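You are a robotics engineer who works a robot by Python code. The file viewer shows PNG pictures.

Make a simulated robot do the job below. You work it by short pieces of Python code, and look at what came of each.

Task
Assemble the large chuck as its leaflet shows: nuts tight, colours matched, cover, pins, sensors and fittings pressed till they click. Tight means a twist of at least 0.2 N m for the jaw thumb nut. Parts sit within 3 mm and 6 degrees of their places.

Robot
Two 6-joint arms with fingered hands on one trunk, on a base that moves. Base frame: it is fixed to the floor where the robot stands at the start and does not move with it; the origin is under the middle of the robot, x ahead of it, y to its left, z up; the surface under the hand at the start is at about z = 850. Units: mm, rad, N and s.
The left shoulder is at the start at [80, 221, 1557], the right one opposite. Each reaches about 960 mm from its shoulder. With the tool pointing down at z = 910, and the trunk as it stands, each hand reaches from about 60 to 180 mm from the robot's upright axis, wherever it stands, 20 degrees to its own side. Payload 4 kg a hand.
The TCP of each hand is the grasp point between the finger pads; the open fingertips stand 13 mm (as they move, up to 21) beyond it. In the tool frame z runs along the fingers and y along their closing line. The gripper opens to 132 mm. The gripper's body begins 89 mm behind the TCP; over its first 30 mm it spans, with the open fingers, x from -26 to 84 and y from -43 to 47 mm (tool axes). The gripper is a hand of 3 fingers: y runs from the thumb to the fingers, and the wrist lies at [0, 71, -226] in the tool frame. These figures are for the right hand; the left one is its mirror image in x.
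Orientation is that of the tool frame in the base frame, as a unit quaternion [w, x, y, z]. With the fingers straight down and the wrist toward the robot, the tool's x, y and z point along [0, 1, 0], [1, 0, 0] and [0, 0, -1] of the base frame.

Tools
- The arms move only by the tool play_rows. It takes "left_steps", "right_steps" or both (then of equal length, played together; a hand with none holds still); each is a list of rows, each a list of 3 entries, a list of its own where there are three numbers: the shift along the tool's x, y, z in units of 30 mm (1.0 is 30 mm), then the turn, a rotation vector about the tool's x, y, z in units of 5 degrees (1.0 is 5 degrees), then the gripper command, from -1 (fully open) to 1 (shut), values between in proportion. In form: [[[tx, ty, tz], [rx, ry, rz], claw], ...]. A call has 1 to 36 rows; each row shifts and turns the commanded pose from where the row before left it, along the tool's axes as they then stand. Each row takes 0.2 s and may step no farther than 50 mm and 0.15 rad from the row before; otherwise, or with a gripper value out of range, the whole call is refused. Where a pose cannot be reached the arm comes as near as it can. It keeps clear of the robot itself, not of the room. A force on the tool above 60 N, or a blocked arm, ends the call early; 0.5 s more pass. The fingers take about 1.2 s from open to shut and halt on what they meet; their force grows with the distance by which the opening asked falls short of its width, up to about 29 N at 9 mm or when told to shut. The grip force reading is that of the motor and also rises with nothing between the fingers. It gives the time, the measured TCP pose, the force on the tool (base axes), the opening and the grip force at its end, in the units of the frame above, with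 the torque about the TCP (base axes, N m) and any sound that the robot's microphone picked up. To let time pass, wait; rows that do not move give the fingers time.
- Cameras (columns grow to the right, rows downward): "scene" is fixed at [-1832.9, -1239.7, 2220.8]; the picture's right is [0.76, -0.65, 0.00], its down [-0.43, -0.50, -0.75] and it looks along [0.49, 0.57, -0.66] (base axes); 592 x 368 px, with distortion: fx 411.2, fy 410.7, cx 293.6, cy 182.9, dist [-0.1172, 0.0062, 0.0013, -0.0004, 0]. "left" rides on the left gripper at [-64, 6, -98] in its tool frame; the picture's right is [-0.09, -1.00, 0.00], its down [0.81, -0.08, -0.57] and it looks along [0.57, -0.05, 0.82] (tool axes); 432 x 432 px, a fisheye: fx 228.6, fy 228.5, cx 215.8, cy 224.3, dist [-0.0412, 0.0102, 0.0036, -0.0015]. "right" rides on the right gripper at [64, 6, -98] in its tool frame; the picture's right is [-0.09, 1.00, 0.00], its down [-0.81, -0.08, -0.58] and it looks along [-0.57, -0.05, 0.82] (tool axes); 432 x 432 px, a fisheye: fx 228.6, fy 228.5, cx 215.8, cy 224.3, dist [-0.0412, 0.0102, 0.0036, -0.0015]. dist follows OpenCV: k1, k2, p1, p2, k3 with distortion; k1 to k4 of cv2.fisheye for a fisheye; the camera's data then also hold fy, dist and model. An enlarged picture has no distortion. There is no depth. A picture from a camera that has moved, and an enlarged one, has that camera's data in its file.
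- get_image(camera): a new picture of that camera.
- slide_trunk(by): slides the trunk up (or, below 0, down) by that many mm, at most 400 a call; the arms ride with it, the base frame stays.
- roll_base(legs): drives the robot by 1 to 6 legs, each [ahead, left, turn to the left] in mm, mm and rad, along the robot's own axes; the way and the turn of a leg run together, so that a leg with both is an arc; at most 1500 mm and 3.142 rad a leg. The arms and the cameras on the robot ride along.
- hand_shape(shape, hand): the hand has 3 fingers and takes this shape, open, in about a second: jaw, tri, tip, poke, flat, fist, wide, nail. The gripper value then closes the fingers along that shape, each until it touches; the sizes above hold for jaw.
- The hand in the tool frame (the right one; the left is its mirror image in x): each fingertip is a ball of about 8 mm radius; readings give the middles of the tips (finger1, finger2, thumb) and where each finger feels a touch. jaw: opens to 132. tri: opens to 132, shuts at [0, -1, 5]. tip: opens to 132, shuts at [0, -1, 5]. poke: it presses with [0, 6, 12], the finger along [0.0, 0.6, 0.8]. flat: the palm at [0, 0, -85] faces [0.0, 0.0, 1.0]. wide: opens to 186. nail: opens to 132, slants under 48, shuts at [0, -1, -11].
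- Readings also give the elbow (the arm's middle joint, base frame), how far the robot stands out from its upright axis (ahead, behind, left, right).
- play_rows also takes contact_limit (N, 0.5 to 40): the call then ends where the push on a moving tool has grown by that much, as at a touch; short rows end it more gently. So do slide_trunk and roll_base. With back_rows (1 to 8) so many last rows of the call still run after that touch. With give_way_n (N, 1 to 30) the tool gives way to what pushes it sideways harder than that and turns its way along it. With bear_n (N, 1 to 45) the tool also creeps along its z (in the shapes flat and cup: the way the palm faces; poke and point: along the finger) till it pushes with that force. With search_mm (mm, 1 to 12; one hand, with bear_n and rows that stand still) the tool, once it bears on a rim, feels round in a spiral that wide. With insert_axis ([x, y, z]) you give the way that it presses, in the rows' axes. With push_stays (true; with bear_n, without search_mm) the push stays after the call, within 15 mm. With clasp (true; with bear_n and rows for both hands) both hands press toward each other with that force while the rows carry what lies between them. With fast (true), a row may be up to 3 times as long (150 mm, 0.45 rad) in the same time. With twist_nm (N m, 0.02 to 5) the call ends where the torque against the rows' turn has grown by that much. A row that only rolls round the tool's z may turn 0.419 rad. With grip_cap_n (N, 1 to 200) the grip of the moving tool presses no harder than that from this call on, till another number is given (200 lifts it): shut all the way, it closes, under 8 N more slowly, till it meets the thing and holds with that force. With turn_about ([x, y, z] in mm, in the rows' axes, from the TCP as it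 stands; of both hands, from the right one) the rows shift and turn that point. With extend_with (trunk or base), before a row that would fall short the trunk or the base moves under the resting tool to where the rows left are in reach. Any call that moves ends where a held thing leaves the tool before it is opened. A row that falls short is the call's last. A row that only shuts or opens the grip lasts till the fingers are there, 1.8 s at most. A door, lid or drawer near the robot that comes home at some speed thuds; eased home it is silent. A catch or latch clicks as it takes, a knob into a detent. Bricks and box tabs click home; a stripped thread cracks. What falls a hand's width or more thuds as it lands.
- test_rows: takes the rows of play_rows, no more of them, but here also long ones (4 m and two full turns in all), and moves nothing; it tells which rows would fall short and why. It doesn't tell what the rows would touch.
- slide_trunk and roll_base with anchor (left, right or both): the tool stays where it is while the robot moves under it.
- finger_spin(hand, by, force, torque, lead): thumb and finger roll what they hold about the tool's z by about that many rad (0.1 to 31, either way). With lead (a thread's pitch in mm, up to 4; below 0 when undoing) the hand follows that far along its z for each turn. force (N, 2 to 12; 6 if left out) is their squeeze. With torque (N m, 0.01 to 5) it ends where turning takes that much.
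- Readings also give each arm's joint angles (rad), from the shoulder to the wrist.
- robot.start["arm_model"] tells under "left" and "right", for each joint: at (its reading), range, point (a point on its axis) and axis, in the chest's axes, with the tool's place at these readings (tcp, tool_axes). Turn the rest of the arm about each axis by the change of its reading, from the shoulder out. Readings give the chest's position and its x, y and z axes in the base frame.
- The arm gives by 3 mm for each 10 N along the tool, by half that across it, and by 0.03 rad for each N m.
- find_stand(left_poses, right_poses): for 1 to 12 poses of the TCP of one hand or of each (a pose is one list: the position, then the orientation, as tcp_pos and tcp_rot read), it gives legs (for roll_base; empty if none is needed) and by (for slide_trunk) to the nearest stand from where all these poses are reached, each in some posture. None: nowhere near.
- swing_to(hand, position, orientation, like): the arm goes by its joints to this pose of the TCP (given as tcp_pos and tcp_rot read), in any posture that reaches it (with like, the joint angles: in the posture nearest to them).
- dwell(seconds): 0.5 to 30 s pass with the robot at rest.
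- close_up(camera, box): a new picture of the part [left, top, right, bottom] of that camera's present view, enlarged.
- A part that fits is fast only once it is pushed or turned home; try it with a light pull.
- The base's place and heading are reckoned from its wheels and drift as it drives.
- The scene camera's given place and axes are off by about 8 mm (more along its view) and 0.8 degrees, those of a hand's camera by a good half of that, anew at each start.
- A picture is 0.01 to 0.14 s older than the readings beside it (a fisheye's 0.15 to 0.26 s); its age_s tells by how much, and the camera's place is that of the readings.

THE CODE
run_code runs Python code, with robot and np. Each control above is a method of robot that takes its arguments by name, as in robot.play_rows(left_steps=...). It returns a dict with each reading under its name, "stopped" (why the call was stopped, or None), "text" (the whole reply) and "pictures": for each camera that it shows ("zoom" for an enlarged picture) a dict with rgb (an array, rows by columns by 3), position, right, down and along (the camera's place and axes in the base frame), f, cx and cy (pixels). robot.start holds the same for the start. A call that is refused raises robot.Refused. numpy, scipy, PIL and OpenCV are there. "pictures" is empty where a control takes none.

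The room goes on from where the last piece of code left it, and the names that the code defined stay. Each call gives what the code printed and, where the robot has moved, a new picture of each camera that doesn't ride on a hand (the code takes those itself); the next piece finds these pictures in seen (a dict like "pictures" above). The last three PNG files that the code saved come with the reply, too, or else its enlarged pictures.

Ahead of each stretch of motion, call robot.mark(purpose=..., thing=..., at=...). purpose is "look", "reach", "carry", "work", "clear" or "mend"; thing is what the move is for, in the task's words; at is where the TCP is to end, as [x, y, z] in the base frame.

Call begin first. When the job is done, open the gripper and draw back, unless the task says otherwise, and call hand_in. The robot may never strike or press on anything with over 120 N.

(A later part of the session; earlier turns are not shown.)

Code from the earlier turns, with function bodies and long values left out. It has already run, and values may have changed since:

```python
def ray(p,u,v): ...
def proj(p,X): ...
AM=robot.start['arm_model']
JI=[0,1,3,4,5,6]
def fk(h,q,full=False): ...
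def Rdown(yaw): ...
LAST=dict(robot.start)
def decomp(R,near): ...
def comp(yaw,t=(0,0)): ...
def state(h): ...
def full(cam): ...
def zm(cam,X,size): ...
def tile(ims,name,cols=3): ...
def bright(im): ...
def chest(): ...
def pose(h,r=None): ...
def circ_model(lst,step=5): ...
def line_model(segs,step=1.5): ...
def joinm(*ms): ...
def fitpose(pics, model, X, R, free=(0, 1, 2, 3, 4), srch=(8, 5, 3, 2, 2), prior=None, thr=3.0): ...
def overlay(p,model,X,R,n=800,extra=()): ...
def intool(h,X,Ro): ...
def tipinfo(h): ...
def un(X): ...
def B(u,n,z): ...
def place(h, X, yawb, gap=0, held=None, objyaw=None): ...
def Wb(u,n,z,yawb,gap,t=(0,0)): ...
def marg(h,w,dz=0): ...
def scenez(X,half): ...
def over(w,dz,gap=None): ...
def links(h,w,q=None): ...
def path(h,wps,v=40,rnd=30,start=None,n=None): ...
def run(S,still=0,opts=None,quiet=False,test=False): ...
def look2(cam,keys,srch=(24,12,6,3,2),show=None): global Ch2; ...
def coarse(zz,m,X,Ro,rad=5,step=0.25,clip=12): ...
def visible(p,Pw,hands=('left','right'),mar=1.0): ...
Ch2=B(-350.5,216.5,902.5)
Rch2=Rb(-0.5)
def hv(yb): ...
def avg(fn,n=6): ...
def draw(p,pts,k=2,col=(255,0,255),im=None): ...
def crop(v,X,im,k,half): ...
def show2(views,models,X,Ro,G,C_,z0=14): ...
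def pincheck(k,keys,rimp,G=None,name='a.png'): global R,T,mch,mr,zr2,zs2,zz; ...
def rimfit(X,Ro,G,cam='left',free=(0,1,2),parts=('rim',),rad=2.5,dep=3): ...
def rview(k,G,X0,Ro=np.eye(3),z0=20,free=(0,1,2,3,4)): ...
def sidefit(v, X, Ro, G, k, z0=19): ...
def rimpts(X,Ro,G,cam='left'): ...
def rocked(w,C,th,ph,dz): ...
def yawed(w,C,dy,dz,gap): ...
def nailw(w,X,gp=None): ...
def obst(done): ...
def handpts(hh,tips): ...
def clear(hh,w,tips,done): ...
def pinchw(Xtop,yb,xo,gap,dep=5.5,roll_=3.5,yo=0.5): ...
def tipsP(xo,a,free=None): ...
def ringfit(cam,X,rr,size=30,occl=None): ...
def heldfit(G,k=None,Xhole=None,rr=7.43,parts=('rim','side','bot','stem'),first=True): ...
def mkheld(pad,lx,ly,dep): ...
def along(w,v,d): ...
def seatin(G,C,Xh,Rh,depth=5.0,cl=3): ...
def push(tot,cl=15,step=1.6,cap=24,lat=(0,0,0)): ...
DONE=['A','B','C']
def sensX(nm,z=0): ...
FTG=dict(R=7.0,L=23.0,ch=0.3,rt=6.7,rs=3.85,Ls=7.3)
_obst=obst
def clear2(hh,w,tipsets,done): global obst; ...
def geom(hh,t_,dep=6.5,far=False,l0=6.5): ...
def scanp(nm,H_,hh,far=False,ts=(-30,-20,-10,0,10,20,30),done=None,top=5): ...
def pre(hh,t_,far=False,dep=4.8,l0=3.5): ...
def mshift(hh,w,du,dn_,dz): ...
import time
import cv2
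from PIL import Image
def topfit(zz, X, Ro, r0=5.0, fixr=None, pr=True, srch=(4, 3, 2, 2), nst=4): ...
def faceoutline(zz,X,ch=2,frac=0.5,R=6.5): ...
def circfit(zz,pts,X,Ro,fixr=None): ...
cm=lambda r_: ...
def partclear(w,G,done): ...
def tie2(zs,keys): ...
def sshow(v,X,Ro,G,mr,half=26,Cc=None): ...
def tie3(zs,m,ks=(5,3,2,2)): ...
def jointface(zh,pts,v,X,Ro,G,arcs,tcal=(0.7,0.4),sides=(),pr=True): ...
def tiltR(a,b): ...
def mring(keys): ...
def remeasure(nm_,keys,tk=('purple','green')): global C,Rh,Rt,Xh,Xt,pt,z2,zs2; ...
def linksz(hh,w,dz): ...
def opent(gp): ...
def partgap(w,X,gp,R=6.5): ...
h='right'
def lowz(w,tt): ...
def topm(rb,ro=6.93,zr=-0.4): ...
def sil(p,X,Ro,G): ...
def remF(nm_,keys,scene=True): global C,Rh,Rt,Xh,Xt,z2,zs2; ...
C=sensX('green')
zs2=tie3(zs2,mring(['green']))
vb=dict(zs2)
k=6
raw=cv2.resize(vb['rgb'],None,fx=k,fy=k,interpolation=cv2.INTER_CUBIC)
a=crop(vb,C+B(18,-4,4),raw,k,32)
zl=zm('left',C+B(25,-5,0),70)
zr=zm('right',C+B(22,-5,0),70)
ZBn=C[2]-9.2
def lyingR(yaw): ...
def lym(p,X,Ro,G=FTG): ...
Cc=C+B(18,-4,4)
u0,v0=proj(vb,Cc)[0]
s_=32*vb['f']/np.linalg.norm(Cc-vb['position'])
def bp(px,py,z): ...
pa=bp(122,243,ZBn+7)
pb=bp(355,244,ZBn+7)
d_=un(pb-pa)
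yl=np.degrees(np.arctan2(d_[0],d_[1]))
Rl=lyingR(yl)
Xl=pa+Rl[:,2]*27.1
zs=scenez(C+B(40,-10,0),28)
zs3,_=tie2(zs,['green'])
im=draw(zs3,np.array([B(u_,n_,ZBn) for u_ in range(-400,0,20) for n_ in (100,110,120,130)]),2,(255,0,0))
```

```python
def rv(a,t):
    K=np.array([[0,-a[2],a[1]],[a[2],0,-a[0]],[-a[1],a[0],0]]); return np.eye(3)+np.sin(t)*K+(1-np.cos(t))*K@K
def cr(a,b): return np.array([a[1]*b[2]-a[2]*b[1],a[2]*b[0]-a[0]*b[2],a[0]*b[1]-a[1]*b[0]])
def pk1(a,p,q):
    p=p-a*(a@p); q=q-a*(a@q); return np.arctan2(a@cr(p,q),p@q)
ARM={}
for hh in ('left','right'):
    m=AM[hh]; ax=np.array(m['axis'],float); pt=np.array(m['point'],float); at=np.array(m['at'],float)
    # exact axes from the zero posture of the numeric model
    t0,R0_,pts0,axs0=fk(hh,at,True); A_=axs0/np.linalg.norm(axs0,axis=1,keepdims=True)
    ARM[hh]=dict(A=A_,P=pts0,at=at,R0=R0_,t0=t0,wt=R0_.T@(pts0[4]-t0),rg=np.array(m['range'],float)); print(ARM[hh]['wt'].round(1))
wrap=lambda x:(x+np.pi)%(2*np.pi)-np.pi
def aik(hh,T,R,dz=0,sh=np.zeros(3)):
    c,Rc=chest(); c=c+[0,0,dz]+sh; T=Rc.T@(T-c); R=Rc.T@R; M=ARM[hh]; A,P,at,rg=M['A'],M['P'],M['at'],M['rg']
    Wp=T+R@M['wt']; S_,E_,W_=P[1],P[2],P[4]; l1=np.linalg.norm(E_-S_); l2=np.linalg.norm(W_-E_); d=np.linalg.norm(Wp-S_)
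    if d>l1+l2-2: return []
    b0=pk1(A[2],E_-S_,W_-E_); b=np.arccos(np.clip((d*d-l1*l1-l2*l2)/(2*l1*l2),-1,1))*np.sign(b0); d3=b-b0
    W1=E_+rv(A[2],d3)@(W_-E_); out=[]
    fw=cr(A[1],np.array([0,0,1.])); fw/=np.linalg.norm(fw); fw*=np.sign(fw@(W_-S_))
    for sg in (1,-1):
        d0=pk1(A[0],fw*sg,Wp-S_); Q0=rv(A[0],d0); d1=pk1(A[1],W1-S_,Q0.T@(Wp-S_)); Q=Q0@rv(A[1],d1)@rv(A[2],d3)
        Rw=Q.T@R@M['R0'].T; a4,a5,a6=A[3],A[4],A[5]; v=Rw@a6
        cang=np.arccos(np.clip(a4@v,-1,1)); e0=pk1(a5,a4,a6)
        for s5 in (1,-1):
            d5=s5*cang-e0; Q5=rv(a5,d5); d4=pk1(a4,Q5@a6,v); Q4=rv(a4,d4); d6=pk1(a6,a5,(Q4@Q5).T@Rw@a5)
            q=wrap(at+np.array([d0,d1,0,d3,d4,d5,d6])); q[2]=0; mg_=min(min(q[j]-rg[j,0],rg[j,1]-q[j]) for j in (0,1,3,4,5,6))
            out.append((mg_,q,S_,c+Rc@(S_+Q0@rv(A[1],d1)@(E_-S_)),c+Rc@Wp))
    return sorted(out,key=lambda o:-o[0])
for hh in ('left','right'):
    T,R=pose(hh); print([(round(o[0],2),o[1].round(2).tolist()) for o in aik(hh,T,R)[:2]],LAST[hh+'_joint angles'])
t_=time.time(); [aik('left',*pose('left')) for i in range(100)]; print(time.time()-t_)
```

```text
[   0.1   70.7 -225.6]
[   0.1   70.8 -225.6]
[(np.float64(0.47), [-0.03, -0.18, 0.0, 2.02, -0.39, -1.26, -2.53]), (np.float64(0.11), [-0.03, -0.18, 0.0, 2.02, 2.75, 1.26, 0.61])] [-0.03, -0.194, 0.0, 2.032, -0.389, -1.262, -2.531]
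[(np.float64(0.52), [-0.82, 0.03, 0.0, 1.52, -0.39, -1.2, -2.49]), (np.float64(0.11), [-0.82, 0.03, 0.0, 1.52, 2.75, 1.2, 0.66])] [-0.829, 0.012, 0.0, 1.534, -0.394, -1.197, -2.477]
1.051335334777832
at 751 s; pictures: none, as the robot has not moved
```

```python
_ch=chest(); chest_real=chest
def objR(a,spin,ref=None):
    a=a/np.linalg.norm(a); x=hv(0)-a*(a@hv(0)); x/=np.linalg.norm(x); R=np.stack([x,cr(a,x),a],1); return R@rv(np.array([0,0,1.]),-np.radians(spin))
def grip1(sg=1):
    d1=np.array([sg*np.sin(np.radians(17.5)),np.cos(np.radians(17.5)),0]); z=-d1; x=np.array([0,0,1.]); return np.array([0,-19,6.8])+6.5*d1,np.stack([x,cr(z,x),z],1)   # object x = tool z
def grip2(s2):
    a,b=mkheld((s2*6.0,2.6,4.3),s2*1.5,8,5.0); y=np.array([0,1.,0]); y=y-b[:,2]*(b[:,2]@y); y/=np.linalg.norm(y); return a,np.stack([y,cr(b[:,2],y),b[:,2]],1)   # object x = tool y
def toolpose(X,Ro,gr): R=Ro@gr[1].T; return X-R@gr[0],R
def skel(o,T,R): return np.array([o[3],o[4],T+R@np.array([0,0,-120.]),T+R@np.array([0,0,-60.])])
def skd(a,b):
    f=lambda P:np.vstack([np.linspace(P[i],P[i+1],10) for i in range(len(P)-2)])
    return np.linalg.norm(f(a)[:,None]-f(b)[None],axis=2).min()
def scan(h1,h2,s2,P,dz,gams=(0,20,40)):
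    res=[]
    for gam in gams:
        for psi in ([0] if gam==0 else range(0,360,45)):
            a=np.sin(np.radians(gam))*hv(psi)+np.array([0,0,np.cos(np.radians(gam))]); c2=[]
            for sp in range(0,360,20):
                T,R=toolpose(P,objR(a,sp),grip2(s2))
                for o in aik(h2,T,R,dz):
                    q=o[1]
                    if o[0]>0.2 and abs(q[4])<1.9 and q[5]<-0.4 and q[6]<0.5: c2.append((sp,o,T,R))
            if not c2: continue
            for sp in range(0,360,20):
                T,R=toolpose(P,objR(a,sp),grip1())
                for o in aik(h1,T,R,dz):
                    q=o[1]
                    if o[0]>0.2 and abs(np.sin(q[5]))>0.35 and q[1]<1.2:
                        for sp2,o2,T2,R2 in c2:
                            rel=(sp2-sp)%360
                            if min(abs(rel-90),abs(rel-270))<=30:
                                d=skd(skel(o,T,R),skel(o2,T2,R2)); zt=R2.T@R[:,2]; camside=(zt[0]*(1 if h2=='right' else -1))<0
                                if d>125: res.append((round(min(o[0],o2[0]),2),gam,psi,sp,sp2,bool(camside),round(d),q[JI].round(2).tolist(),o2[1][JI].round(2).tolist()))
    return res
t_=time.time(); SC={}
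for key,(h1,h2,s2,P,dz) in dict(a=('right','left',1,B(-240,240,990),-40),b=('left','right',1,B(-260,240,990),-40)).items():
    SC[key]=scan(h1,h2,s2,P,dz); print(key,len(SC[key]),round(time.time()-t_))
    for cs in (False,True):
        for r_ in sorted([r_ for r_ in SC[key] if r_[5]==cs],reverse=True)[:14]: print('  ',r_)
```

```text
a 106 1
   (np.float64(0.63), 40, 90, 260, 140, False, 195, [-0.14, 0.03, 1.49, 1.54, -1.38, 1.87], [-0.05, -0.12, 1.93, 0.28, -1.35, -2.21])
   (np.float64(0.63), 40, 90, 260, 140, False, 195, [-0.14, 0.03, 1.49, -1.6, 1.38, -1.27], [-0.05, -0.12, 1.93, 0.28, -1.35, -2.21])
   (np.float64(0.56), 20, 90, 280, 160, False, 195, [-0.15, -0.12, 1.38, 2.07, -1.24, 1.34], [-0.23, -0.09, 1.99, 0.01, -1.36, -2.44])
   (np.float64(0.56), 20, 90, 280, 160, False, 195, [-0.15, -0.12, 1.38, -1.08, 1.24, -1.8], [-0.23, -0.09, 1.99, 0.01, -1.36, -2.44])
   (np.float64(0.48), 40, 135, 280, 160, False, 195, [-0.12, -0.03, 1.37, 1.82, -1.51, 1.09], [-0.26, -0.39, 2.09, -0.16, -0.71, -2.11])
   (np.float64(0.48), 40, 135, 280, 160, False, 195, [-0.12, -0.03, 1.37, -1.32, 1.51, -2.05], [-0.26, -0.39, 2.09, -0.16, -0.71, -2.11])
   (np.float64(0.48), 20, 135, 280, 160, False, 195, [-0.14, -0.01, 1.15, 2.15, -1.52, 1.07], [-0.36, -0.21, 2.09, -0.26, -1.15, -2.27])
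   (np.float64(0.48), 20, 135, 280, 160, False, 195, [-0.14, -0.01, 1.15, -1.0, 1.52, -2.07], [-0.36, -0.21, 2.09, -0.26, -1.15, -2.27])
   (np.float64(0.48), 20, 90, 260, 160, False, 191, [-0.1, 0.1, 1.15, 1.91, -1.53, 1.59], [-0.23, -0.09, 1.99, 0.01, -1.36, -2.44])
   (np.float64(0.48), 20, 90, 260, 160, False, 191, [-0.1, 0.1, 1.15, -1.23, 1.53, -1.55], [-0.23, -0.09, 1.99, 0.01, -1.36, -2.44])
   (np.float64(0.48), 20, 90, 260, 140, False, 195, [-0.1, 0.1, 1.15, 1.91, -1.53, 1.59], [-0.26, -0.07, 1.99, -0.13, -1.51, -2.1])
   (np.float64(0.48), 20, 90, 260, 140, False, 195, [-0.1, 0.1, 1.15, -1.23, 1.53, -1.55], [-0.26, -0.07, 1.99, -0.13, -1.51, -2.1])
   (np.float64(0.47), 0, 0, 280, 160, False, 195, [-0.2, 0.03, 0.95, -0.71, 1.54, -2.0], [-0.44, -0.01, 1.95, -0.38, -1.52, -2.39])
   (np.float64(0.43), 0, 0, 280, 160, False, 195, [-0.2, 0.03, 0.95, 2.44, -1.54, 1.14], [-0.44, -0.01, 1.95, -0.38, -1.52, -2.39])
   (np.float64(0.48), 40, 90, 0, 120, True, 183, [-1.07, -0.04, 1.03, 0.59, 1.4, 2.03], [-0.08, -0.1, 1.93, 0.18, -1.53, -1.87])
   (np.float64(0.34), 40, 135, 300, 60, True, 183, [-0.19, -0.14, 1.34, 2.11, -1.37, 0.68], [-0.29, -0.26, 2.09, -0.01, -1.67, -0.57])
   (np.float64(0.34), 40, 135, 300, 60, True, 183, [-0.19, -0.14, 1.34, -1.03, 1.37, -2.46], [-0.29, -0.26, 2.09, -0.01, -1.67, -0.57])
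   (np.float64(0.33), 40, 135, 320, 80, True, 183, [-0.38, -0.15, 1.17, 2.53, -1.36, 0.16], [-0.32, -0.28, 2.1, -0.15, -1.53, -0.85])
   (np.float64(0.33), 40, 135, 320, 60, True, 178, [-0.38, -0.15, 1.17, 2.53, -1.36, 0.16], [-0.29, -0.26, 2.09, -0.01, -1.67, -0.57])
   (np.float64(0.32), 20, 90, 0, 120, True, 183, [-1.12, 0.05, 0.91, 0.74, 1.64, 2.28], [-0.29, -0.04, 1.97, -0.21, -1.69, -1.79])
   (np.float64(0.32), 20, 90, 0, 120, True, 183, [-1.12, 0.05, 0.91, -2.4, -1.64, -0.86], [-0.29, -0.04, 1.97, -0.21, -1.69, -1.79])
   (np.float64(0.31), 40, 90, 0, 120, True, 183, [-1.07, -0.04, 1.03, -2.55, -1.4, -1.11], [-0.08, -0.1, 1.93, 0.18, -1.53, -1.87])
   (np.float64(0.29), 40, 90, 340, 100, True, 183, [-0.93, -0.26, 1.42, 0.45, 0.92, 2.3], [-0.09, -0.07, 1.92, 0.14, -1.72, -1.56])
   (np.float64(0.29), 40, 90, 0, 100, True, 178, [-1.07, -0.04, 1.03, 0.59, 1.4, 2.03], [-0.09, -0.07, 1.92, 0.14, -1.72, -1.56])
   (np.float64(0.29), 40, 90, 0, 100, True, 178, [-1.07, -0.04, 1.03, -2.55, -1.4, -1.11], [-0.09, -0.07, 1.92, 0.14, -1.72, -1.56])
   (np.float64(0.24), 40, 135, 320, 40, True, 173, [-0.38, -0.15, 1.17, 2.53, -1.36, 0.16], [-0.26, -0.23, 2.08, 0.16, -1.77, -0.28])
   (np.float64(0.24), 40, 135, 300, 40, True, 178, [-0.19, -0.14, 1.34, 2.11, -1.37, 0.68], [-0.26, -0.23, 2.08, 0.16, -1.77, -0.28])
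   (np.float64(0.24), 40, 135, 300, 40, True, 178, [-0.19, -0.14, 1.34, -1.03, 1.37, -2.46], [-0.26, -0.23, 2.08, 0.16, -1.77, -0.28])
b 82 1
   (np.float64(0.4), 40, 315, 80, 200, False, 183, [0.18, -0.13, 1.59, 1.67, -1.52, 1.5], [-0.37, 0.28, 1.5, 0.29, -1.6, -2.44])
   (np.float64(0.4), 40, 315, 80, 200, False, 183, [0.18, -0.13, 1.59, -1.47, 1.52, -1.64], [-0.37, 0.28, 1.5, 0.29, -1.6, -2.44])
   (np.float64(0.39), 20, 315, 60, 180, False, 183, [0.17, -0.24, 1.49, 1.97, -1.47, 0.97], [-0.51, 0.2, 1.69, 0.04, -1.5, -2.61])
   (np.float64(0.39), 20, 315, 60, 180, False, 183, [0.17, -0.24, 1.49, -1.17, 1.47, -2.17], [-0.51, 0.2, 1.69, 0.04, -1.5, -2.61])
   (np.float64(0.39), 20, 270, 60, 180, False, 183, [0.19, -0.19, 1.44, 1.89, -1.62, 0.76], [-0.53, 0.04, 1.87, -0.03, -1.27, -2.53])
   (np.float64(0.39), 20, 270, 60, 180, False, 183, [0.19, -0.19, 1.44, -1.25, 1.62, -2.38], [-0.53, 0.04, 1.87, -0.03, -1.27, -2.53])
   (np.float64(0.34), 40, 270, 60, 180, False, 183, [0.14, -0.26, 1.74, 1.56, -1.48, 0.92], [-0.36, -0.06, 1.86, 0.38, -1.05, -2.66])
   (np.float64(0.34), 40, 270, 60, 180, False, 183, [0.14, -0.26, 1.74, -1.58, 1.48, -2.22], [-0.36, -0.06, 1.86, 0.38, -1.05, -2.66])
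   (np.float64(0.34), 20, 0, 60, 180, False, 183, [0.15, -0.19, 1.31, 2.2, -1.52, 1.0], [-0.59, 0.34, 1.5, -0.13, -1.67, -2.6])
   (np.float64(0.34), 20, 0, 60, 180, False, 183, [0.15, -0.19, 1.31, -0.94, 1.52, -2.14], [-0.59, 0.34, 1.5, -0.13, -1.67, -2.6])
   (np.float64(0.29), 40, 225, 40, 160, False, 183, [0.16, -0.18, 1.32, 1.87, -1.71, 0.06], [-0.62, -0.26, 1.99, -0.28, -0.56, -2.49])
   (np.float64(0.24), 40, 315, 80, 180, False, 178, [0.18, -0.13, 1.59, 1.67, -1.52, 1.5], [-0.35, 0.25, 1.52, 0.45, -1.51, -2.76])
   (np.float64(0.24), 40, 315, 80, 180, False, 178, [0.18, -0.13, 1.59, -1.47, 1.52, -1.64], [-0.35, 0.25, 1.52, 0.45, -1.51, -2.76])
   (np.float64(0.24), 40, 315, 60, 180, False, 183, [0.09, -0.34, 1.82, 1.6, -1.16, 1.33], [-0.35, 0.25, 1.52, 0.45, -1.51, -2.76])
   (np.float64(0.65), 40, 270, 340, 220, True, 195, [-0.87, -0.18, 1.1, 0.43, 1.28, 1.51], [-0.38, 0.0, 1.84, 0.12, -1.36, -1.94])
   (np.float64(0.46), 40, 270, 340, 240, True, 191, [-0.87, -0.18, 1.1, 0.43, 1.28, 1.51], [-0.38, 0.04, 1.81, 0.09, -1.54, -1.64])
   (np.float64(0.46), 40, 270, 0, 240, True, 195, [-0.67, -0.39, 1.45, 0.08, 0.86, 1.95], [-0.38, 0.04, 1.81, 0.09, -1.54, -1.64])
   (np.float64(0.42), 20, 270, 340, 220, True, 195, [-0.96, -0.12, 1.05, 0.61, 1.48, 1.69], [-0.55, 0.11, 1.81, -0.24, -1.59, -1.88])
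   (np.float64(0.41), 40, 225, 20, 260, True, 195, [-0.01, -0.2, 1.14, 2.21, -1.6, -0.37], [-0.61, -0.13, 1.97, -0.33, -1.51, -0.92])
   (np.float64(0.4), 40, 315, 320, 200, True, 195, [-1.08, 0.05, 1.03, 1.11, 1.51, 1.0], [-0.37, 0.28, 1.5, 0.29, -1.6, -2.44])
   (np.float64(0.4), 40, 315, 320, 200, True, 195, [-1.08, 0.05, 1.03, -2.03, -1.51, -2.15], [-0.37, 0.28, 1.5, 0.29, -1.6, -2.44])
   (np.float64(0.38), 40, 225, 20, 280, True, 191, [-0.01, -0.2, 1.14, 2.21, -1.6, -0.37], [-0.58, -0.11, 1.97, -0.18, -1.63, -0.66])
   (np.float64(0.35), 20, 315, 320, 200, True, 195, [-1.07, 0.06, 0.97, 1.02, 1.65, 1.36], [-0.53, 0.23, 1.65, -0.1, -1.62, -2.3])
   (np.float64(0.35), 20, 315, 320, 200, True, 195, [-1.07, 0.06, 0.97, -2.12, -1.66, -1.78], [-0.53, 0.23, 1.65, -0.1, -1.62, -2.3])
   (np.float64(0.33), 40, 225, 0, 280, True, 187, [-0.32, -0.09, 0.82, -0.48, 1.67, 2.26], [-0.58, -0.11, 1.97, -0.18, -1.63, -0.66])
   (np.float64(0.33), 40, 225, 0, 260, True, 191, [-0.32, -0.09, 0.82, -0.48, 1.67, 2.26], [-0.61, -0.13, 1.97, -0.33, -1.51, -0.92])
   (np.float64(0.33), 40, 225, 0, 240, True, 195, [-0.32, -0.09, 0.82, -0.48, 1.67, 2.26], [-0.64, -0.15, 1.98, -0.44, -1.35, -1.17])
   (np.float64(0.33), 20, 270, 340, 220, True, 195, [-0.96, -0.12, 1.05, -2.53, -1.48, -1.45], [-0.55, 0.11, 1.81, -0.24, -1.59, -1.88])
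at 751 s; pictures: none, as the robot has not moved
```

```python
def tipsat(gp): y=gp/2+8.3; return np.array([[12,y,4.8],[-12,y,4.8],[0,-y,3.8]])
def handcloud(hh,T,R,tips,body=True):
    P,Rr=handpts(hh,tips); P=list(P); Rr=list(Rr)
    if body:
        sx=1 if hh=='right' else -1
        for y in (-18,0,20):
            for z in (-112,-135): P.append([0,y,z]); Rr.append(28)
        P.append([sx*68,6,-104]); Rr.append(19); P.append([sx*45,6,-115]); Rr.append(14)
        for s in np.linspace(0,1,4): P.append(np.array([0,10,-155])*(1-s)+np.array([0,71,-226])*s); Rr.append(42+16*s)
    return T+np.array(P,float)@R.T,np.array(Rr,float)
def cdist(a,b): D=np.linalg.norm(a[0][:,None]-b[0][None],axis=2)-a[1][:,None]-b[1][None]; i,j=np.unravel_index(D.argmin(),D.shape); return round(float(D[i,j]),1),int(i),int(j)
def worldclear(cl,done):
    P,Rr=cl; Pc=(P-Ch2)@Rch2; best=(round(float((P[:,2]-Rr).min()-ZBn),1),'bench')
    cy=_obst(done)+[(((B(-197,297,900)-Ch2)@Rch2)[:2],12,3,'spacer')]
    for c,rr,H_,nm_ in cy:
        d=np.linalg.norm(Pc[:,:2]-c,axis=1)-rr; dz=Pc[:,2]-H_; dd=np.where(dz>0,np.hypot(np.maximum(d,0),dz),np.where(d>0,d,np.maximum(d,dz)))-Rr
        if dd.min()<best[0]: best=(round(float(dd.min()),1),nm_)
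    return best
def grip1(sg=1):
    d1=np.array([sg*np.sin(np.radians(17.5)),np.cos(np.radians(17.5)),0]); z=-d1; x=np.array([0,0,1.]); return np.array([6*sg,0,6.5])-13.55*d1,np.stack([x,cr(z,x),z],1)
t1=np.array([[12,19,4.8],[-12,17,4.8],[0,-19,3.8]]); t2c=np.array([[12,13,5.5],[-12,1.5,2.2],[0,-9,3.3]])
P=B(-175,235,955); a=np.sin(np.radians(40))*hv(90)+np.array([0,0,np.cos(np.radians(40))])
for sp1,sp2 in [(260,130),(260,140),(260,150),(260,160),(260,170),(250,140),(270,150)]:
    T1,R1=toolpose(P,objR(a,sp1),grip1()); T2,R2=toolpose(P,objR(a,sp2),grip2(1)); c1=handcloud('right',T1,R1,t1)
    o1=[o for o in aik('right',T1,R1) if o[1][5]>0][0]; o2=[o for o in aik('left',T2,R2) if o[1][5]<0][0]
    print(sp1,sp2,'closed',cdist(c1,handcloud('left',T2,R2,t2c)),'open21',cdist(c1,handcloud('left',T2,R2,tipsat(21)))[0],'way in',min(cdist(c1,handcloud('left',T2+a*s_,R2,tipsat(27)))[0] for s_ in range(0,50,4)),worldclear(c1,DONE),worldclear(handcloud('left',T2,R2,t2c),DONE),round(o1[0],2),o1[1][JI].round(2),round(o2[0],2),o2[1][JI].round(2))
C=sensX('green')
for yb in (-145,-150,-155,-160,-165):
    w=place('left',C+[0,0,19.8],yb,held=grip2(1)); print(yb,clear('left',w,t2c,DONE),marg('left',w)[0])
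```

```text
260 130 closed (-2.8, 62, 2) open21 0.8 way in -3.4 (36.1, 'nutB') (53.0, 'spacer') 0.79 [-0.3  0.1  1.1 -1.5  1.2 -1.5] 0.72 [ 0.1 -0.1  1.7  0.3 -1.3 -2.3]
260 140 closed (-2.2, 61, 2) open21 1.4 way in -0.8 (36.1, 'nutB') (51.6, 'spacer') 0.79 [-0.3  0.1  1.1 -1.5  1.2 -1.5] 0.53 [ 0.1 -0.1  1.7  0.4 -1.2 -2.5]
260 150 closed (-1.9, 60, 1) open21 1.7 way in 1.0 (36.1, 'nutB') (50.6, 'spacer') 0.79 [-0.3  0.1  1.1 -1.5  1.2 -1.5] 0.33 [ 0.2 -0.1  1.7  0.5 -1.2 -2.7]
260 160 closed (-1.6, 60, 1) open21 2.1 way in 2.2 (36.1, 'nutB') (50.1, 'spacer') 0.79 [-0.3  0.1  1.1 -1.5  1.2 -1.5] 0.12 [ 0.2 -0.1  1.7  0.6 -1.1 -2.9]
260 170 closed (-1.2, 60, 1) open21 2.4 way in 2.9 (36.1, 'nutB') (49.4, 'spacer') 0.79 [-0.3  0.1  1.1 -1.5  1.2 -1.5] -0.1 [ 0.2 -0.1  1.7  0.7 -1.1 -3.1]
250 140 closed (-1.9, 60, 1) open21 1.7 way in 1.0 (38.1, 'nutB') (51.6, 'spacer') 0.64 [-0.3  0.2  1.  -1.5  1.4 -1.5] 0.53 [ 0.1 -0.1  1.7  0.4 -1.2 -2.5]
270 150 closed (-2.2, 61, 2) open21 1.4 way in -0.8 (35.4, 'nutB') (50.6, 'spacer') 0.95 [-0.3  0.   1.3 -1.4  1.1 -1.6] 0.33 [ 0.2 -0.1  1.7  0.5 -1.2 -2.7]
-145 (14.6, 'body') 0.67
-150 (15.6, 'body') 0.71
-155 (16.6, 'body') 0.76
-160 (17.6, 'body') 0.81
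-165 (18.7, 'body') 0.85
at 751 s; pictures: none, as the robot has not moved
```

```python
def grip2(s2,dep=7.0,lx=2.2,ly=4.2,pad=(5.7,2.4,4.4)):
    a,b=mkheld((s2*pad[0],pad[1],pad[2]),s2*lx,ly,dep); y=np.array([0,1.,0]); y=y-b[:,2]*(b[:,2]@y); y/=np.linalg.norm(y); return a,np.stack([y,cr(b[:,2],y),b[:,2]],1)
def axv(gam,psi): return np.sin(np.radians(gam))*hv(psi)+np.array([0,0,np.cos(np.radians(gam))])
a=axv(40,90)
for rel in (-110,-100,-90,-80,-70,-60):
    T1,R1=toolpose(P,objR(a,250),grip1()); T2,R2=toolpose(P,objR(a,250+rel),grip2(1)); c1=handcloud('right',T1,R1,t1)
    print(rel,'closed',cdist(c1,handcloud('left',T2,R2,t2c)),'open21',cdist(c1,handcloud('left',T2,R2,tipsat(21))),'way in',min(cdist(c1,handcloud('left',T2+a*s_,R2,tipsat(27))) for s_ in range(0,50,4)),
      'right out',min(cdist(handcloud('right',T1-R1[:,2]*s_,R1,t1+[[0,4,0],[0,6,0],[0,-4,0]]),handcloud('left',T2,R2,t2c)) for s_ in range(0,50,3)))
res=[]
for Pu,Pn,Pz in [(-175,235,955),(-215,235,975),(-150,220,950),(-200,210,965),(-240,240,1000)]:
  for gam in (25,35,45):
    for psi in (70,90,110):
      for sp1 in (230,240,250,260,270):
        Pp=B(Pu,Pn,Pz); a=axv(gam,psi); T1,R1=toolpose(Pp,objR(a,sp1),grip1()); T2,R2=toolpose(Pp,objR(a,sp1-92),grip2(1))
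        o1=[o for o in aik('right',T1,R1) if o[1][5]>0 and o[1][1]<1.2]; o2=[o for o in aik('left',T2,R2) if o[1][5]<0 and o[1][6]<0 and o[1][1]<1.2]
        if o1 and o2: res.append((round(float(min(o1[0][0],o2[0][0])),2),(Pu,Pn,Pz),gam,psi,sp1,worldclear(handcloud('right',T1,R1,t1),DONE),o1[0][1][JI].round(2).tolist(),o2[0][1][JI].round(2).tolist()))
for r_ in sorted([r_ for r_ in res if r_[5][0]>25],reverse=True)[:14]: print(r_)
```

```text
-110 closed (0.1, 60, 1) open21 (1.8, 30, 106) way in (1.2, 63, 0) right out (1.5, 60, 3)
-100 closed (0.4, 60, 1) open21 (1.2, 30, 91) way in (1.1, 30, 91) right out (2.8, 60, 2)
-90 closed (0.7, 60, 1) open21 (0.3, 30, 91) way in (0.2, 30, 91) right out (3.7, 60, 2)
-80 closed (1.1, 60, 1) open21 (0.4, 30, 94) way in (0.4, 30, 94) right out (3.4, 60, 63)
-70 closed (1.4, 60, 1) open21 (0.5, 30, 94) way in (0.5, 30, 93) right out (3.0, 60, 63)
-60 closed (0.4, 30, 97) open21 (0.4, 30, 97) way in (0.3, 30, 96) right out (2.6, 60, 63)
(0.51, (-240, 240, 1000), 45, 70, 240, (31.5, 'pinA'), [-0.14, 0.23, 1.1, -1.6, 1.49, -1.05], [-0.02, -0.02, 1.73, 0.43, -1.37, -2.47])
(0.46, (-215, 235, 975), 45, 90, 240, (33.0, 'red'), [-0.22, 0.32, 0.96, -1.67, 1.55, -1.27], [0.06, -0.18, 1.79, 0.46, -1.09, -2.51])
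(0.46, (-240, 240, 1000), 35, 90, 250, (27.6, 'pinA'), [-0.13, 0.19, 1.13, -1.51, 1.55, -1.37], [-0.1, -0.17, 1.9, 0.28, -1.1, -2.49])
(0.44, (-215, 235, 975), 45, 70, 240, (25.9, 'nutB'), [-0.2, 0.26, 0.98, -1.58, 1.44, -1.14], [0.05, -0.04, 1.67, 0.45, -1.34, -2.56])
(0.43, (-215, 235, 975), 45, 70, 230, (25.7, 'red'), [-0.2, 0.46, 0.6, -1.56, 1.57, -1.21], [0.03, -0.03, 1.67, 0.36, -1.4, -2.38])
(0.42, (-175, 235, 955), 45, 110, 240, (38.4, 'spacer'), [-0.32, 0.46, 0.72, -1.71, 1.58, -1.56], [0.15, -0.31, 1.81, 0.49, -0.8, -2.58])
(0.41, (-240, 240, 1000), 35, 70, 240, (25.3, 'pinA'), [-0.12, 0.3, 0.88, -1.45, 1.6, -1.25], [-0.11, -0.04, 1.81, 0.22, -1.39, -2.37])
(0.4, (-240, 240, 1000), 45, 90, 250, (35.9, 'pinA'), [-0.16, 0.16, 1.29, -1.68, 1.49, -1.22], [-0.0, -0.18, 1.84, 0.52, -1.06, -2.61])
(0.4, (-240, 240, 1000), 45, 90, 240, (36.8, 'pinA'), [-0.17, 0.29, 1.09, -1.68, 1.61, -1.19], [-0.02, -0.17, 1.85, 0.41, -1.12, -2.39])
(0.4, (-240, 240, 1000), 35, 110, 260, (25.3, 'pinB'), [-0.12, 0.11, 1.23, -1.48, 1.54, -1.61], [-0.14, -0.29, 1.96, 0.26, -0.81, -2.6])
(0.39, (-175, 235, 955), 35, 90, 240, (34.0, 'nutA'), [-0.28, 0.52, 0.43, -1.49, 1.57, -1.64], [0.08, -0.18, 1.8, 0.31, -1.1, -2.54])
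(0.39, (-200, 210, 965), 45, 90, 230, (27.0, 'nutB'), [-0.28, 0.44, 0.7, -1.67, 1.62, -1.3], [0.09, -0.24, 1.83, 0.39, -1.15, -2.37])
(0.39, (-240, 240, 1000), 45, 70, 230, (29.7, 'pinA'), [-0.15, 0.39, 0.8, -1.58, 1.62, -1.08], [-0.04, -0.01, 1.73, 0.34, -1.45, -2.29])
(0.38, (-200, 210, 965), 45, 110, 240, (26.8, 'nutB'), [-0.29, 0.31, 0.98, -1.72, 1.62, -1.45], [0.06, -0.38, 1.89, 0.41, -0.77, -2.46])
at 751 s; pictures: none, as the robot has not moved
```

```python
PH=B(-185,235,958); aH=axv(42,90); SP1,SP2=246,146
T1,R1=toolpose(PH,objR(aH,SP1),grip1()); T2,R2=toolpose(PH,objR(aH,SP2),grip2(1,6.5))
o1=[o for o in aik('right',T1,R1) if o[1][5]>0][0]; o2=[o for o in aik('left',T2,R2) if o[1][5]<0][0]; print(o1[0],o1[1].round(2),o2[0],o2[1].round(2),decomp(R2,-190),un(T1),un(T2))
def fkw(hh,q):
    c,Rc=chest(); t,R,pts,_=fk(hh,q,True); return c+Rc@t,Rc@R,c+pts@Rc.T
Lsk=links('left',state('left')); cL=handcloud('left',*pose('left'),tipsat(16))
for st in [(-233,166,905),(-215,200,950),(-200,170,960),(-230,150,980)]:
    w_=Wb(*st,164,20); q0=[o for o in aik('right',w_[:3],comp(w_[3],w_[4:6])) if o[1][5]<0][0][1]; out=[]
    for s in np.linspace(0,1,11):
        T,R,pts=fkw('right',q0*(1-s)+o1[1]*s); cl_=handcloud('right',T,R,t1); out.append((un(T).round().astype(int).tolist(),worldclear(cl_,DONE)[0],cdist(cl_,cL)[0]))
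    print(st,q0.round(2)); print('   ',out)
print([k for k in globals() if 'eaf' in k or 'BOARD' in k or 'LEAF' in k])
```

```text
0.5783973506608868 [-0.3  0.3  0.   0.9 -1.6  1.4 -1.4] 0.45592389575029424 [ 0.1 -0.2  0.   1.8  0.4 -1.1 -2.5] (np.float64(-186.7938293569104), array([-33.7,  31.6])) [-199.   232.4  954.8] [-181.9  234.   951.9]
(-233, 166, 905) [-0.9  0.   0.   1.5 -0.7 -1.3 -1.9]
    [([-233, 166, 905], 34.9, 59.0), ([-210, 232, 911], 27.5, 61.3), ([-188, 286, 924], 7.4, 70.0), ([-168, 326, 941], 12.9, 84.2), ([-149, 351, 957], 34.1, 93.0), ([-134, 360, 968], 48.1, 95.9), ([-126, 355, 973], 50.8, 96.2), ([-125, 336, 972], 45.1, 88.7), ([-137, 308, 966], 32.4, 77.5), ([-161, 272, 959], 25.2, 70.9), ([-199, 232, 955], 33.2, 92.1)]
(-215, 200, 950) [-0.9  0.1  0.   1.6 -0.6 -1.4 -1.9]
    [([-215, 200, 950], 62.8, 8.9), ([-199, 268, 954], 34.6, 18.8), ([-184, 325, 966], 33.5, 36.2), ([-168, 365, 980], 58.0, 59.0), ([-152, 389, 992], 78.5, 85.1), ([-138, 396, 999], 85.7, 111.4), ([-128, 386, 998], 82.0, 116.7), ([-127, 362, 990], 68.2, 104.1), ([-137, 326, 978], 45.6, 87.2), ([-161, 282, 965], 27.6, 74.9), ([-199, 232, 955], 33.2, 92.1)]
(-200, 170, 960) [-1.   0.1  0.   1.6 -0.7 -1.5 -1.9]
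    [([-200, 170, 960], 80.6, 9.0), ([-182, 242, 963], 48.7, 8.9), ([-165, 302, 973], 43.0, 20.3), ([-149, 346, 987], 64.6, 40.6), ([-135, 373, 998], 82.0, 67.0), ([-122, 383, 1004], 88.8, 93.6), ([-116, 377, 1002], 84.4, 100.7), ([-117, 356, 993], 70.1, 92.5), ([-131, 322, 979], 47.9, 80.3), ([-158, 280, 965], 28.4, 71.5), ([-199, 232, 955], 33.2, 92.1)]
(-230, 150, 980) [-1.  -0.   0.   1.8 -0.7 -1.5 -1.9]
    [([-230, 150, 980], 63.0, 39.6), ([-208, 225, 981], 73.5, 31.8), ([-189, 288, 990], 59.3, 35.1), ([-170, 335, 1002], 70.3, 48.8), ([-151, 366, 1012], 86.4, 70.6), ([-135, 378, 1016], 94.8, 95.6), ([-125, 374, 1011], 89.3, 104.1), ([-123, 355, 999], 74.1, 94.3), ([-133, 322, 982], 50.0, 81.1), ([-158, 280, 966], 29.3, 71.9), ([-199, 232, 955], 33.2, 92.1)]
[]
at 751 s; pictures: none, as the robot has not moved
```

```python
def fromR(T,R,near,gap): y,t=decomp(R,near); return np.r_[T,y,t,gap].astype(float)
def endpick(Xl,Rl,dz,gap):
    ax=Rl[:,2]; hd_=np.degrees(np.arctan2(*un(ax*1000)[:2]))+180-17.5; w=Wb(0,0,0,hd_,gap); mid=Xl-ax*13.55; mid[2]=ZBn+9.3+dz
    w[:3]=mid-Rdown(w[3])@np.array([6,-0.3,4.3]); return w
wk=endpick(Xl,Rl,21,32); print(un(wk[:3]),wk[3:],state('right')[3:])
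Sr=path('right',[wk],v=12); 
for s in Sr: print(un(s[:3]),s[3:].round(1),worldclear(handcloud('right',s[:3],comp(s[3],s[4:6]),tipsat(s[6])),DONE))
wL=fromR(T2+aH*125,R2,state('left')[3],27); print(un(wL[:3]),wL[3:],state('left')[3:])
Sl=path('left',[wL],v=25); n_=max(len(Sl),len(Sr))-1; Sl=path('left',[wL],n=n_); Sr=path('right',[wk],n=n_)
run(dict(left=Sl,right=Sr),still=2,test=True)
cL=handcloud('left',wL[:3],R2,tipsat(27))
w_=Wb(-235,190,975,164,20); q0=[o for o in aik('right',w_[:3],comp(w_[3],w_[4:6])) if o[1][5]<0][0][1]; out=[]
for s in np.linspace(0,1,15):
    T,R,pts=fkw('right',q0*(1-s)+o1[1]*s); cl_=handcloud('right',T,R,t1); out.append((un(T).round().astype(int).tolist(),worldclear(cl_,DONE)[0],cdist(cl_,cL)[0]))
print(out)
```

```text
[-233.4  167.2  886. ] [123.3   0.    0.   32. ] [151.1  -0.2  12.6   0. ]
[-260.   167.7  894.2] [151.1  -0.2  12.6   0. ] (21.1, 'body')
[-256.3  167.6  893.1] [147.3  -0.2  10.8   4.4] (23.4, 'body')
[-249.7  167.5  891. ] [140.3  -0.2   7.7  12.4] (22.5, 'bench')
[-243.   167.4  889. ] [133.4  -0.1   4.6  20.4] (21.1, 'bench')
[-236.4  167.2  887. ] [126.4  -0.    1.4  28.4] (20.0, 'bench')
[-233.4  167.2  886. ] [123.3   0.    0.   32. ] (19.3, 'bench')
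[ -98.3  234.  1044.8] [-186.8  -33.7   31.6   27. ] [-187.7    0.1    0.4   16.5]
9 every row is in reach
left fingertips at the last pose, as now bent (base frame): [[99.0, -215.0, 1041.0], [100.0, -235.0, 1055.0], [129.0, -233.0, 1035.0]]
right fingertips at the last pose, as now bent (base frame): [[-36.0, -289.0, 882.0], [-16.0, -277.0, 881.0], [-22.0, -289.0, 883.0]]
arm distance [172, 181, 183, 176, 169, 162, 156, 154, 154, 154]
left [0.47, 0.44, 0.41, 0.38, 0.36, 0.35, 0.35, 0.35, 0.35, 0.35]
right [0.52, 0.58, 0.7, 0.79, 0.77, 0.75, 0.73, 0.72, 0.72, 0.72]
[([-235, 190, 975], 51.8, 84.6), ([-223, 242, 975], 63.5, 74.1), ([-212, 289, 981], 55.6, 67.9), ([-200, 328, 989], 57.2, 74.4), ([-188, 360, 999], 73.5, 83.1), ([-175, 382, 1007], 85.5, 89.6), ([-162, 395, 1013], 96.3, 95.1), ([-150, 399, 1015], 99.2, 97.6), ([-140, 395, 1013], 96.0, 96.6), ([-133, 382, 1007], 87.3, 93.8), ([-132, 362, 997], 73.8, 89.0), ([-137, 336, 985], 54.8, 79.6), ([-150, 304, 973], 36.0, 66.1), ([-170, 269, 962], 28.6, 61.3), ([-199, 232, 955], 33.2, 74.1)]
at 751 s; pictures: scene
```

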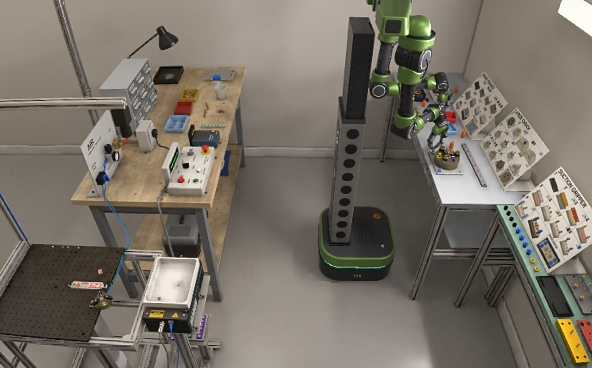

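```python
robot.mark(purpose='mend',thing='green fitting',at=[float(v) for v in endpick(Xl,Rl,0,20)[:3]])
Sl[1:,6]=27
r=run(dict(left=Sl,right=Sr),still=2); h='right'; tipinfo(h)
look2(h,['green','red','yellow'],srch=(24,12,6,3,2)); Cn=sensX('green'); print('frame shift',un(Cn-C)); Xl=Xl+Cn-C; ZBn+=(Cn-C)[2]; C=Cn
zz=zm(h,Xl-Rl[:,2]*13,50); m=lym(zz,Xl,Rl)
tile([overlay(zz,m,Xl,Rl,750),cv2.resize(bright(full(h)['rgb']),(750,750))],'a.png',2)
```

```text
t 753.4 stopped: None
  left unz [ -99.7  232.9 1044.3] yawb -146.8 tilt [-34.   31.6] F [ 0.   0.3 -0.2] M [0.0, -0.01, 0.03] gap 26.7 gf 0.1
  right unz [-234.9  165.9  885.7] yawb 163.2 tilt [ 0.1 -0. ] F [-0.3  0.  -0.2] M [-0.01, -0.01, 0.04] gap 31.7 gf 0.1
     miss left [-1.4 -1.1 -0.5] [-0.  -0.3  0. ]
     miss right [-1.5 -1.3 -0.3] [-0.1  0.1 -0. ]
centres z [880.2 881.4 882.1]
chuck [-351.2  222.2  902.9] (50, 405)
frame shift [-2.3 -1.2 -0.9]
at 753 s; pictures: scene, a.png
```

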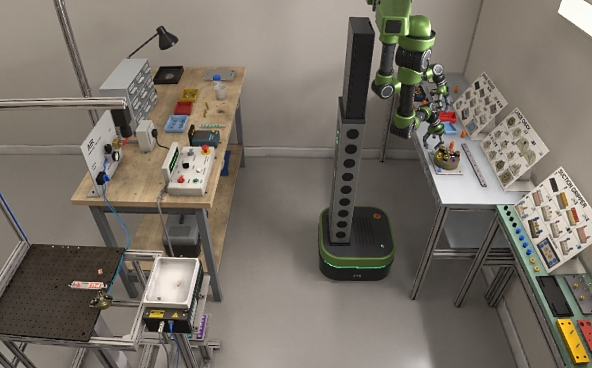

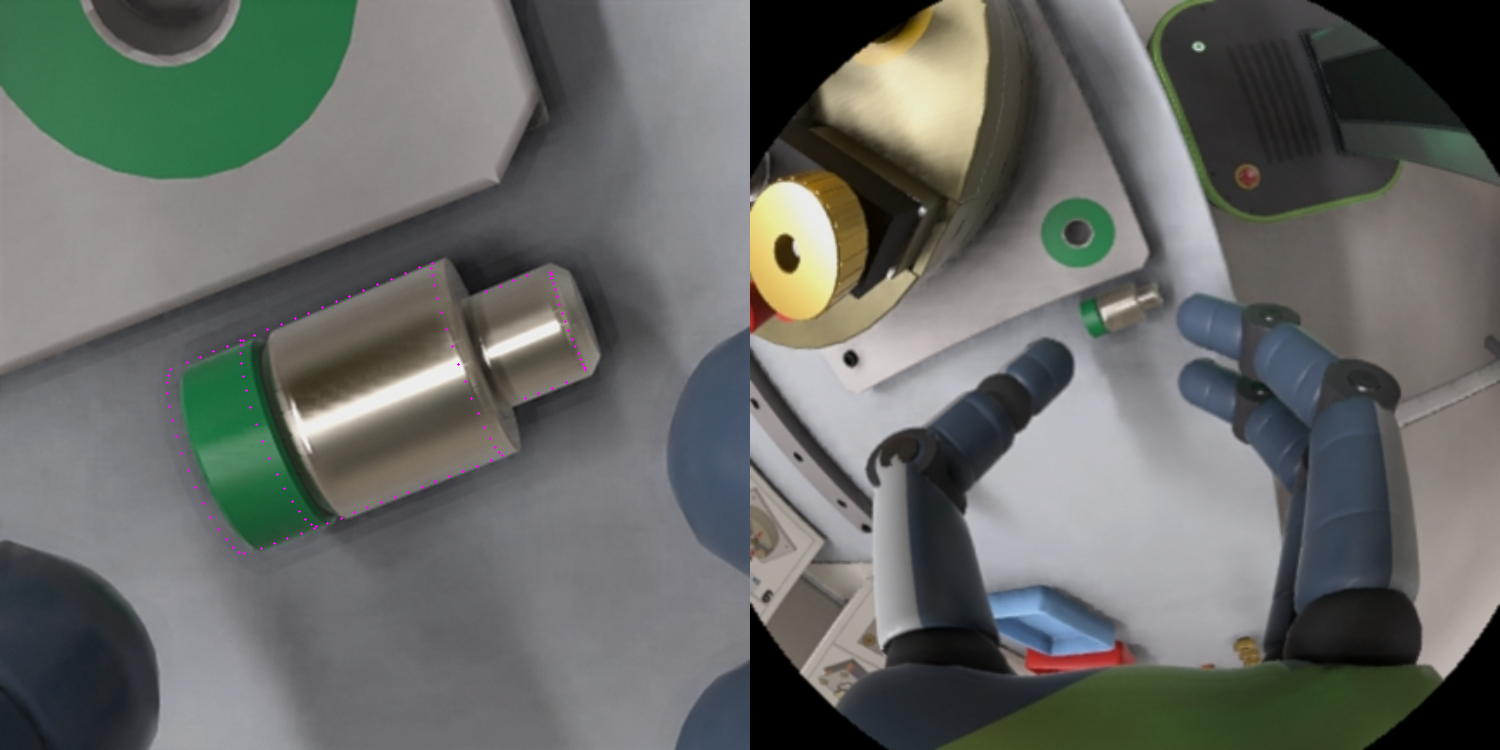

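```python
def lym(p,X,Ro,Lt=28.0,Lb=20.0,rc=6.85,rs=4.0):
    ms=[]
    def al_(z_): c=Ro.T@(np.array(p['position'])-X); return np.degrees(np.arctan2(c[1],c[0])),np.hypot(c[0],c[1]),c[2]
    al,dd,cz=al_(0)
    for rr,z0,z1 in ((rc,0.6,4.6),(7,6.6,Lb-0.5),(rs,Lb+2.5,Lt-1.2)):
        for s in (-1,1):
            an=np.radians(al+s*np.degrees(np.arccos(rr/dd))); e=np.array([np.cos(an),np.sin(an),0])*rr; ms.append(line_model([(e-[0,0,z0],e-[0,0,z1])],0.6))
    ms.append(circ_model([(rc-0.1,-0.15,(al-70,al+71))],6)); ms.append(circ_model([(rc,-5.0,(al-70,al+71))],8))
    ms.append(circ_model([(rs-0.8,-Lt,(al+110,al+251) if cz<-Lt else (al-60,al+61))],12))
    ms.append(circ_model([(7,-Lb,(al-70,al+71))],8))
    return joinm(*ms)
zz=avg(lambda:zm(h,Xl-Rl[:,2]*14.5,42),3); X0=Xl-Rl[:,2]*0.9; res=[]
for Lt in (27.4,27.7,28.0,28.3):
    for Lb in (19.7,20.0,20.3):
        X_,R_,n_=fitpose(zz,lym(zz,X0,Rl,Lt,Lb),X0,Rl,free=(0,1,5),srch=(8,5,3,2,2),thr=2); res.append((n_[0],Lt,Lb,un(X_).round(1).tolist(),round(float(np.degrees(np.arctan2(*un(R_[:,2]*1000)[:2]))),1)))
print(sorted(res,reverse=True)[:5]); _,LT,LB,_,_=sorted(res,reverse=True)[0]
Xl,Rl,n_=fitpose(zz,lym(zz,X0,Rl,LT,LB),X0,Rl,free=(0,1,5),srch=(8,5,3,2,2),thr=2)
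X_,R_,n_=fitpose(zz,lym(zz,Xl,Rl,LT,LB),Xl,Rl,free=(0,1,2,5),srch=(3,2,2),thr=2); print(un(Xl),un(X_),n_,ZBn)
tile([overlay(zz,lym(zz,Xl,Rl,LT,LB),Xl,Rl,900)],'a.png',1)
```

```text
[(77, 28.0, 20.0, [-241.2, 177.2, 857.5], 1.5), (76, 28.3, 19.7, [-241.2, 176.8, 857.5], 1.5), (75, 27.4, 19.7, [-241.2, 177.2, 857.5], 1.5), (74, 27.4, 20.0, [-241.2, 177.2, 857.5], 1.5), (73, 28.0, 20.3, [-241.2, 177.2, 857.5], 1.5)]
[-241.2  177.2  857.5] [-241.1  177.3  857.3] (75, 140) 850.4895440915053
at 753 s; pictures: a.png
```

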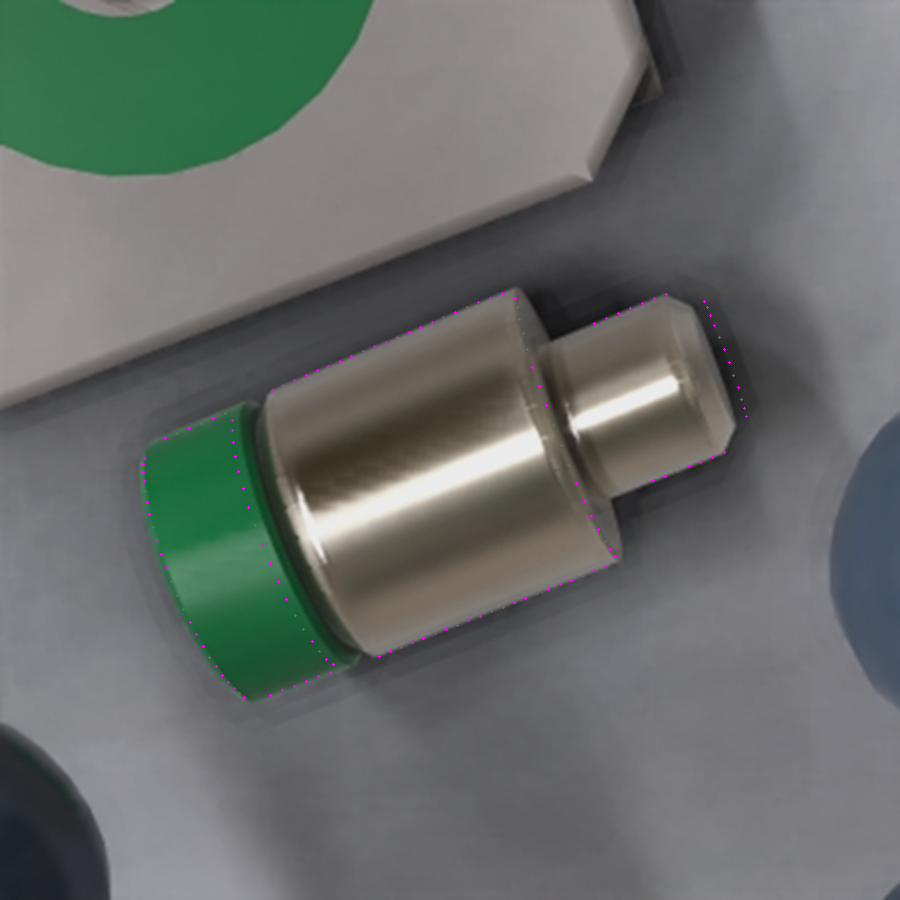

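```python
LT=27.4
def lym2(p,X,Ro):
    ms=[]; c=Ro.T@(np.array(p['position'])-X); al=np.degrees(np.arctan2(c[1],c[0])); dd=np.hypot(c[0],c[1])
    for rr,z0,z1 in ((6.88,0.6,5.2),(7,7.2,19.5),(4,22.5,26.2)):
        for s in (-1,1):
            an=np.radians(al+s*np.degrees(np.arccos(rr/dd))); e=np.array([np.cos(an),np.sin(an),0])*rr; ms.append(line_model([(e-[0,0,z0],e-[0,0,z1])],0.6))
    ms+=[circ_model([(6.75,-0.15,(al-70,al+71))],6),circ_model([(6.85,-5.7,(al-70,al+71))],8),circ_model([(7,-19.9,(al-70,al+71))],8)]
    P_,D_=joinm(*ms)
    if p.get('t')==LAST['time_s']: ok=visible(p,X+P_@Ro.T,mar=0.3); P_,D_=P_[ok],D_[ok]
    return P_,D_
def lyfit(cam,X,Ro,free=(0,1,5),rad=3,n=750):
    zz=avg(lambda:zm(cam,X-Ro[:,2]*13.7,46),2); z0=X[2]; o=np.array(zz['position'])
    if rad:
        X,_=coarse(zz,lym2(zz,X,Ro),X,Ro,rad,step=0.15)
        if 2 not in free: X=o+(X-o)*(z0-o[2])/(X[2]-o[2])
    for sr in ((6,4,3,2),(2,2)): X,Ro,n_=fitpose(zz,lym2(zz,X,Ro),X,Ro,free=free,srch=sr,thr=2,prior=[4,4,4,8,8,8])
    a_,b_=intool(cam,X,Ro); print('fit',un(X),n_,'in tool: top',a_.round(2).tolist(),'tip',(a_-b_[:,2]*LT).round(2).tolist())
    return X,Ro,overlay(zz,lym2(zz,X,Ro),X,Ro,n)
def endpick(Xl,Rl,dz,gap):
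    ax=Rl[:,2]; hd_=np.degrees(np.arctan2(*un(ax*1000)[:2]))+180-17.4; w=Wb(0,0,0,hd_,gap); mid=Xl-ax*13.7; mid[2]=ZBn+9.3+dz
    w[:3]=mid-Rdown(w[3])@np.array([6,-0.3,4.3]); return w
w=endpick(Xl,Rl,2.5,32); s0=state(h); print(un(w[:3]),w[3:])
r=run({h:np.array([s0,over(w,11),over(w,4),w])},still=2,opts=dict(contact_limit=2.5)); tipinfo(h)
look2(h,['green','red','yellow'],srch=(16,8,4,2)); Cn=sensX('green'); print('frame shift',un(Cn-C)); Xl=Xl+Cn-C; ZBn+=(Cn-C)[2]; C=Cn
Xl,Rl,im=lyfit(h,Xl,Rl); print(LAST[h+'_fingertips'],un(endpick(Xl,Rl,0,32)[:3]-state(h)[:3]))
tile([im],'a.png',1)
```

```text
[-235.7  164.9  866.6] [124.1   0.    0.   32. ]
t 754.9 stopped: None
  right unz [-235.7  165.   865.9] yawb 164.4 tilt [0.1 0. ] F [0.2 0.4 0.1] M [0.01, 0.01, 0.0] gap 31.7 gf 0.1
     miss right [-0.1  0.1 -0.7] [0.2 0.1 0. ]
centres z [860.3 861.5 862.2]
chuck [-351.3  222.7  903.7] (25, 405)
frame shift [-0.1  0.5  0.8]
fit [-241.2  178.   858.3] (86, 126) in tool: top [1.77, -14.07, 7.6] tip [9.74, 12.15, 7.64]
[[12.3, 23.8, 5.6], [-11.4, 23.8, 4.4], [0.2, -24.6, 3.6]] [ 0.1  0.7 -1. ]
at 755 s; pictures: scene, a.png
```

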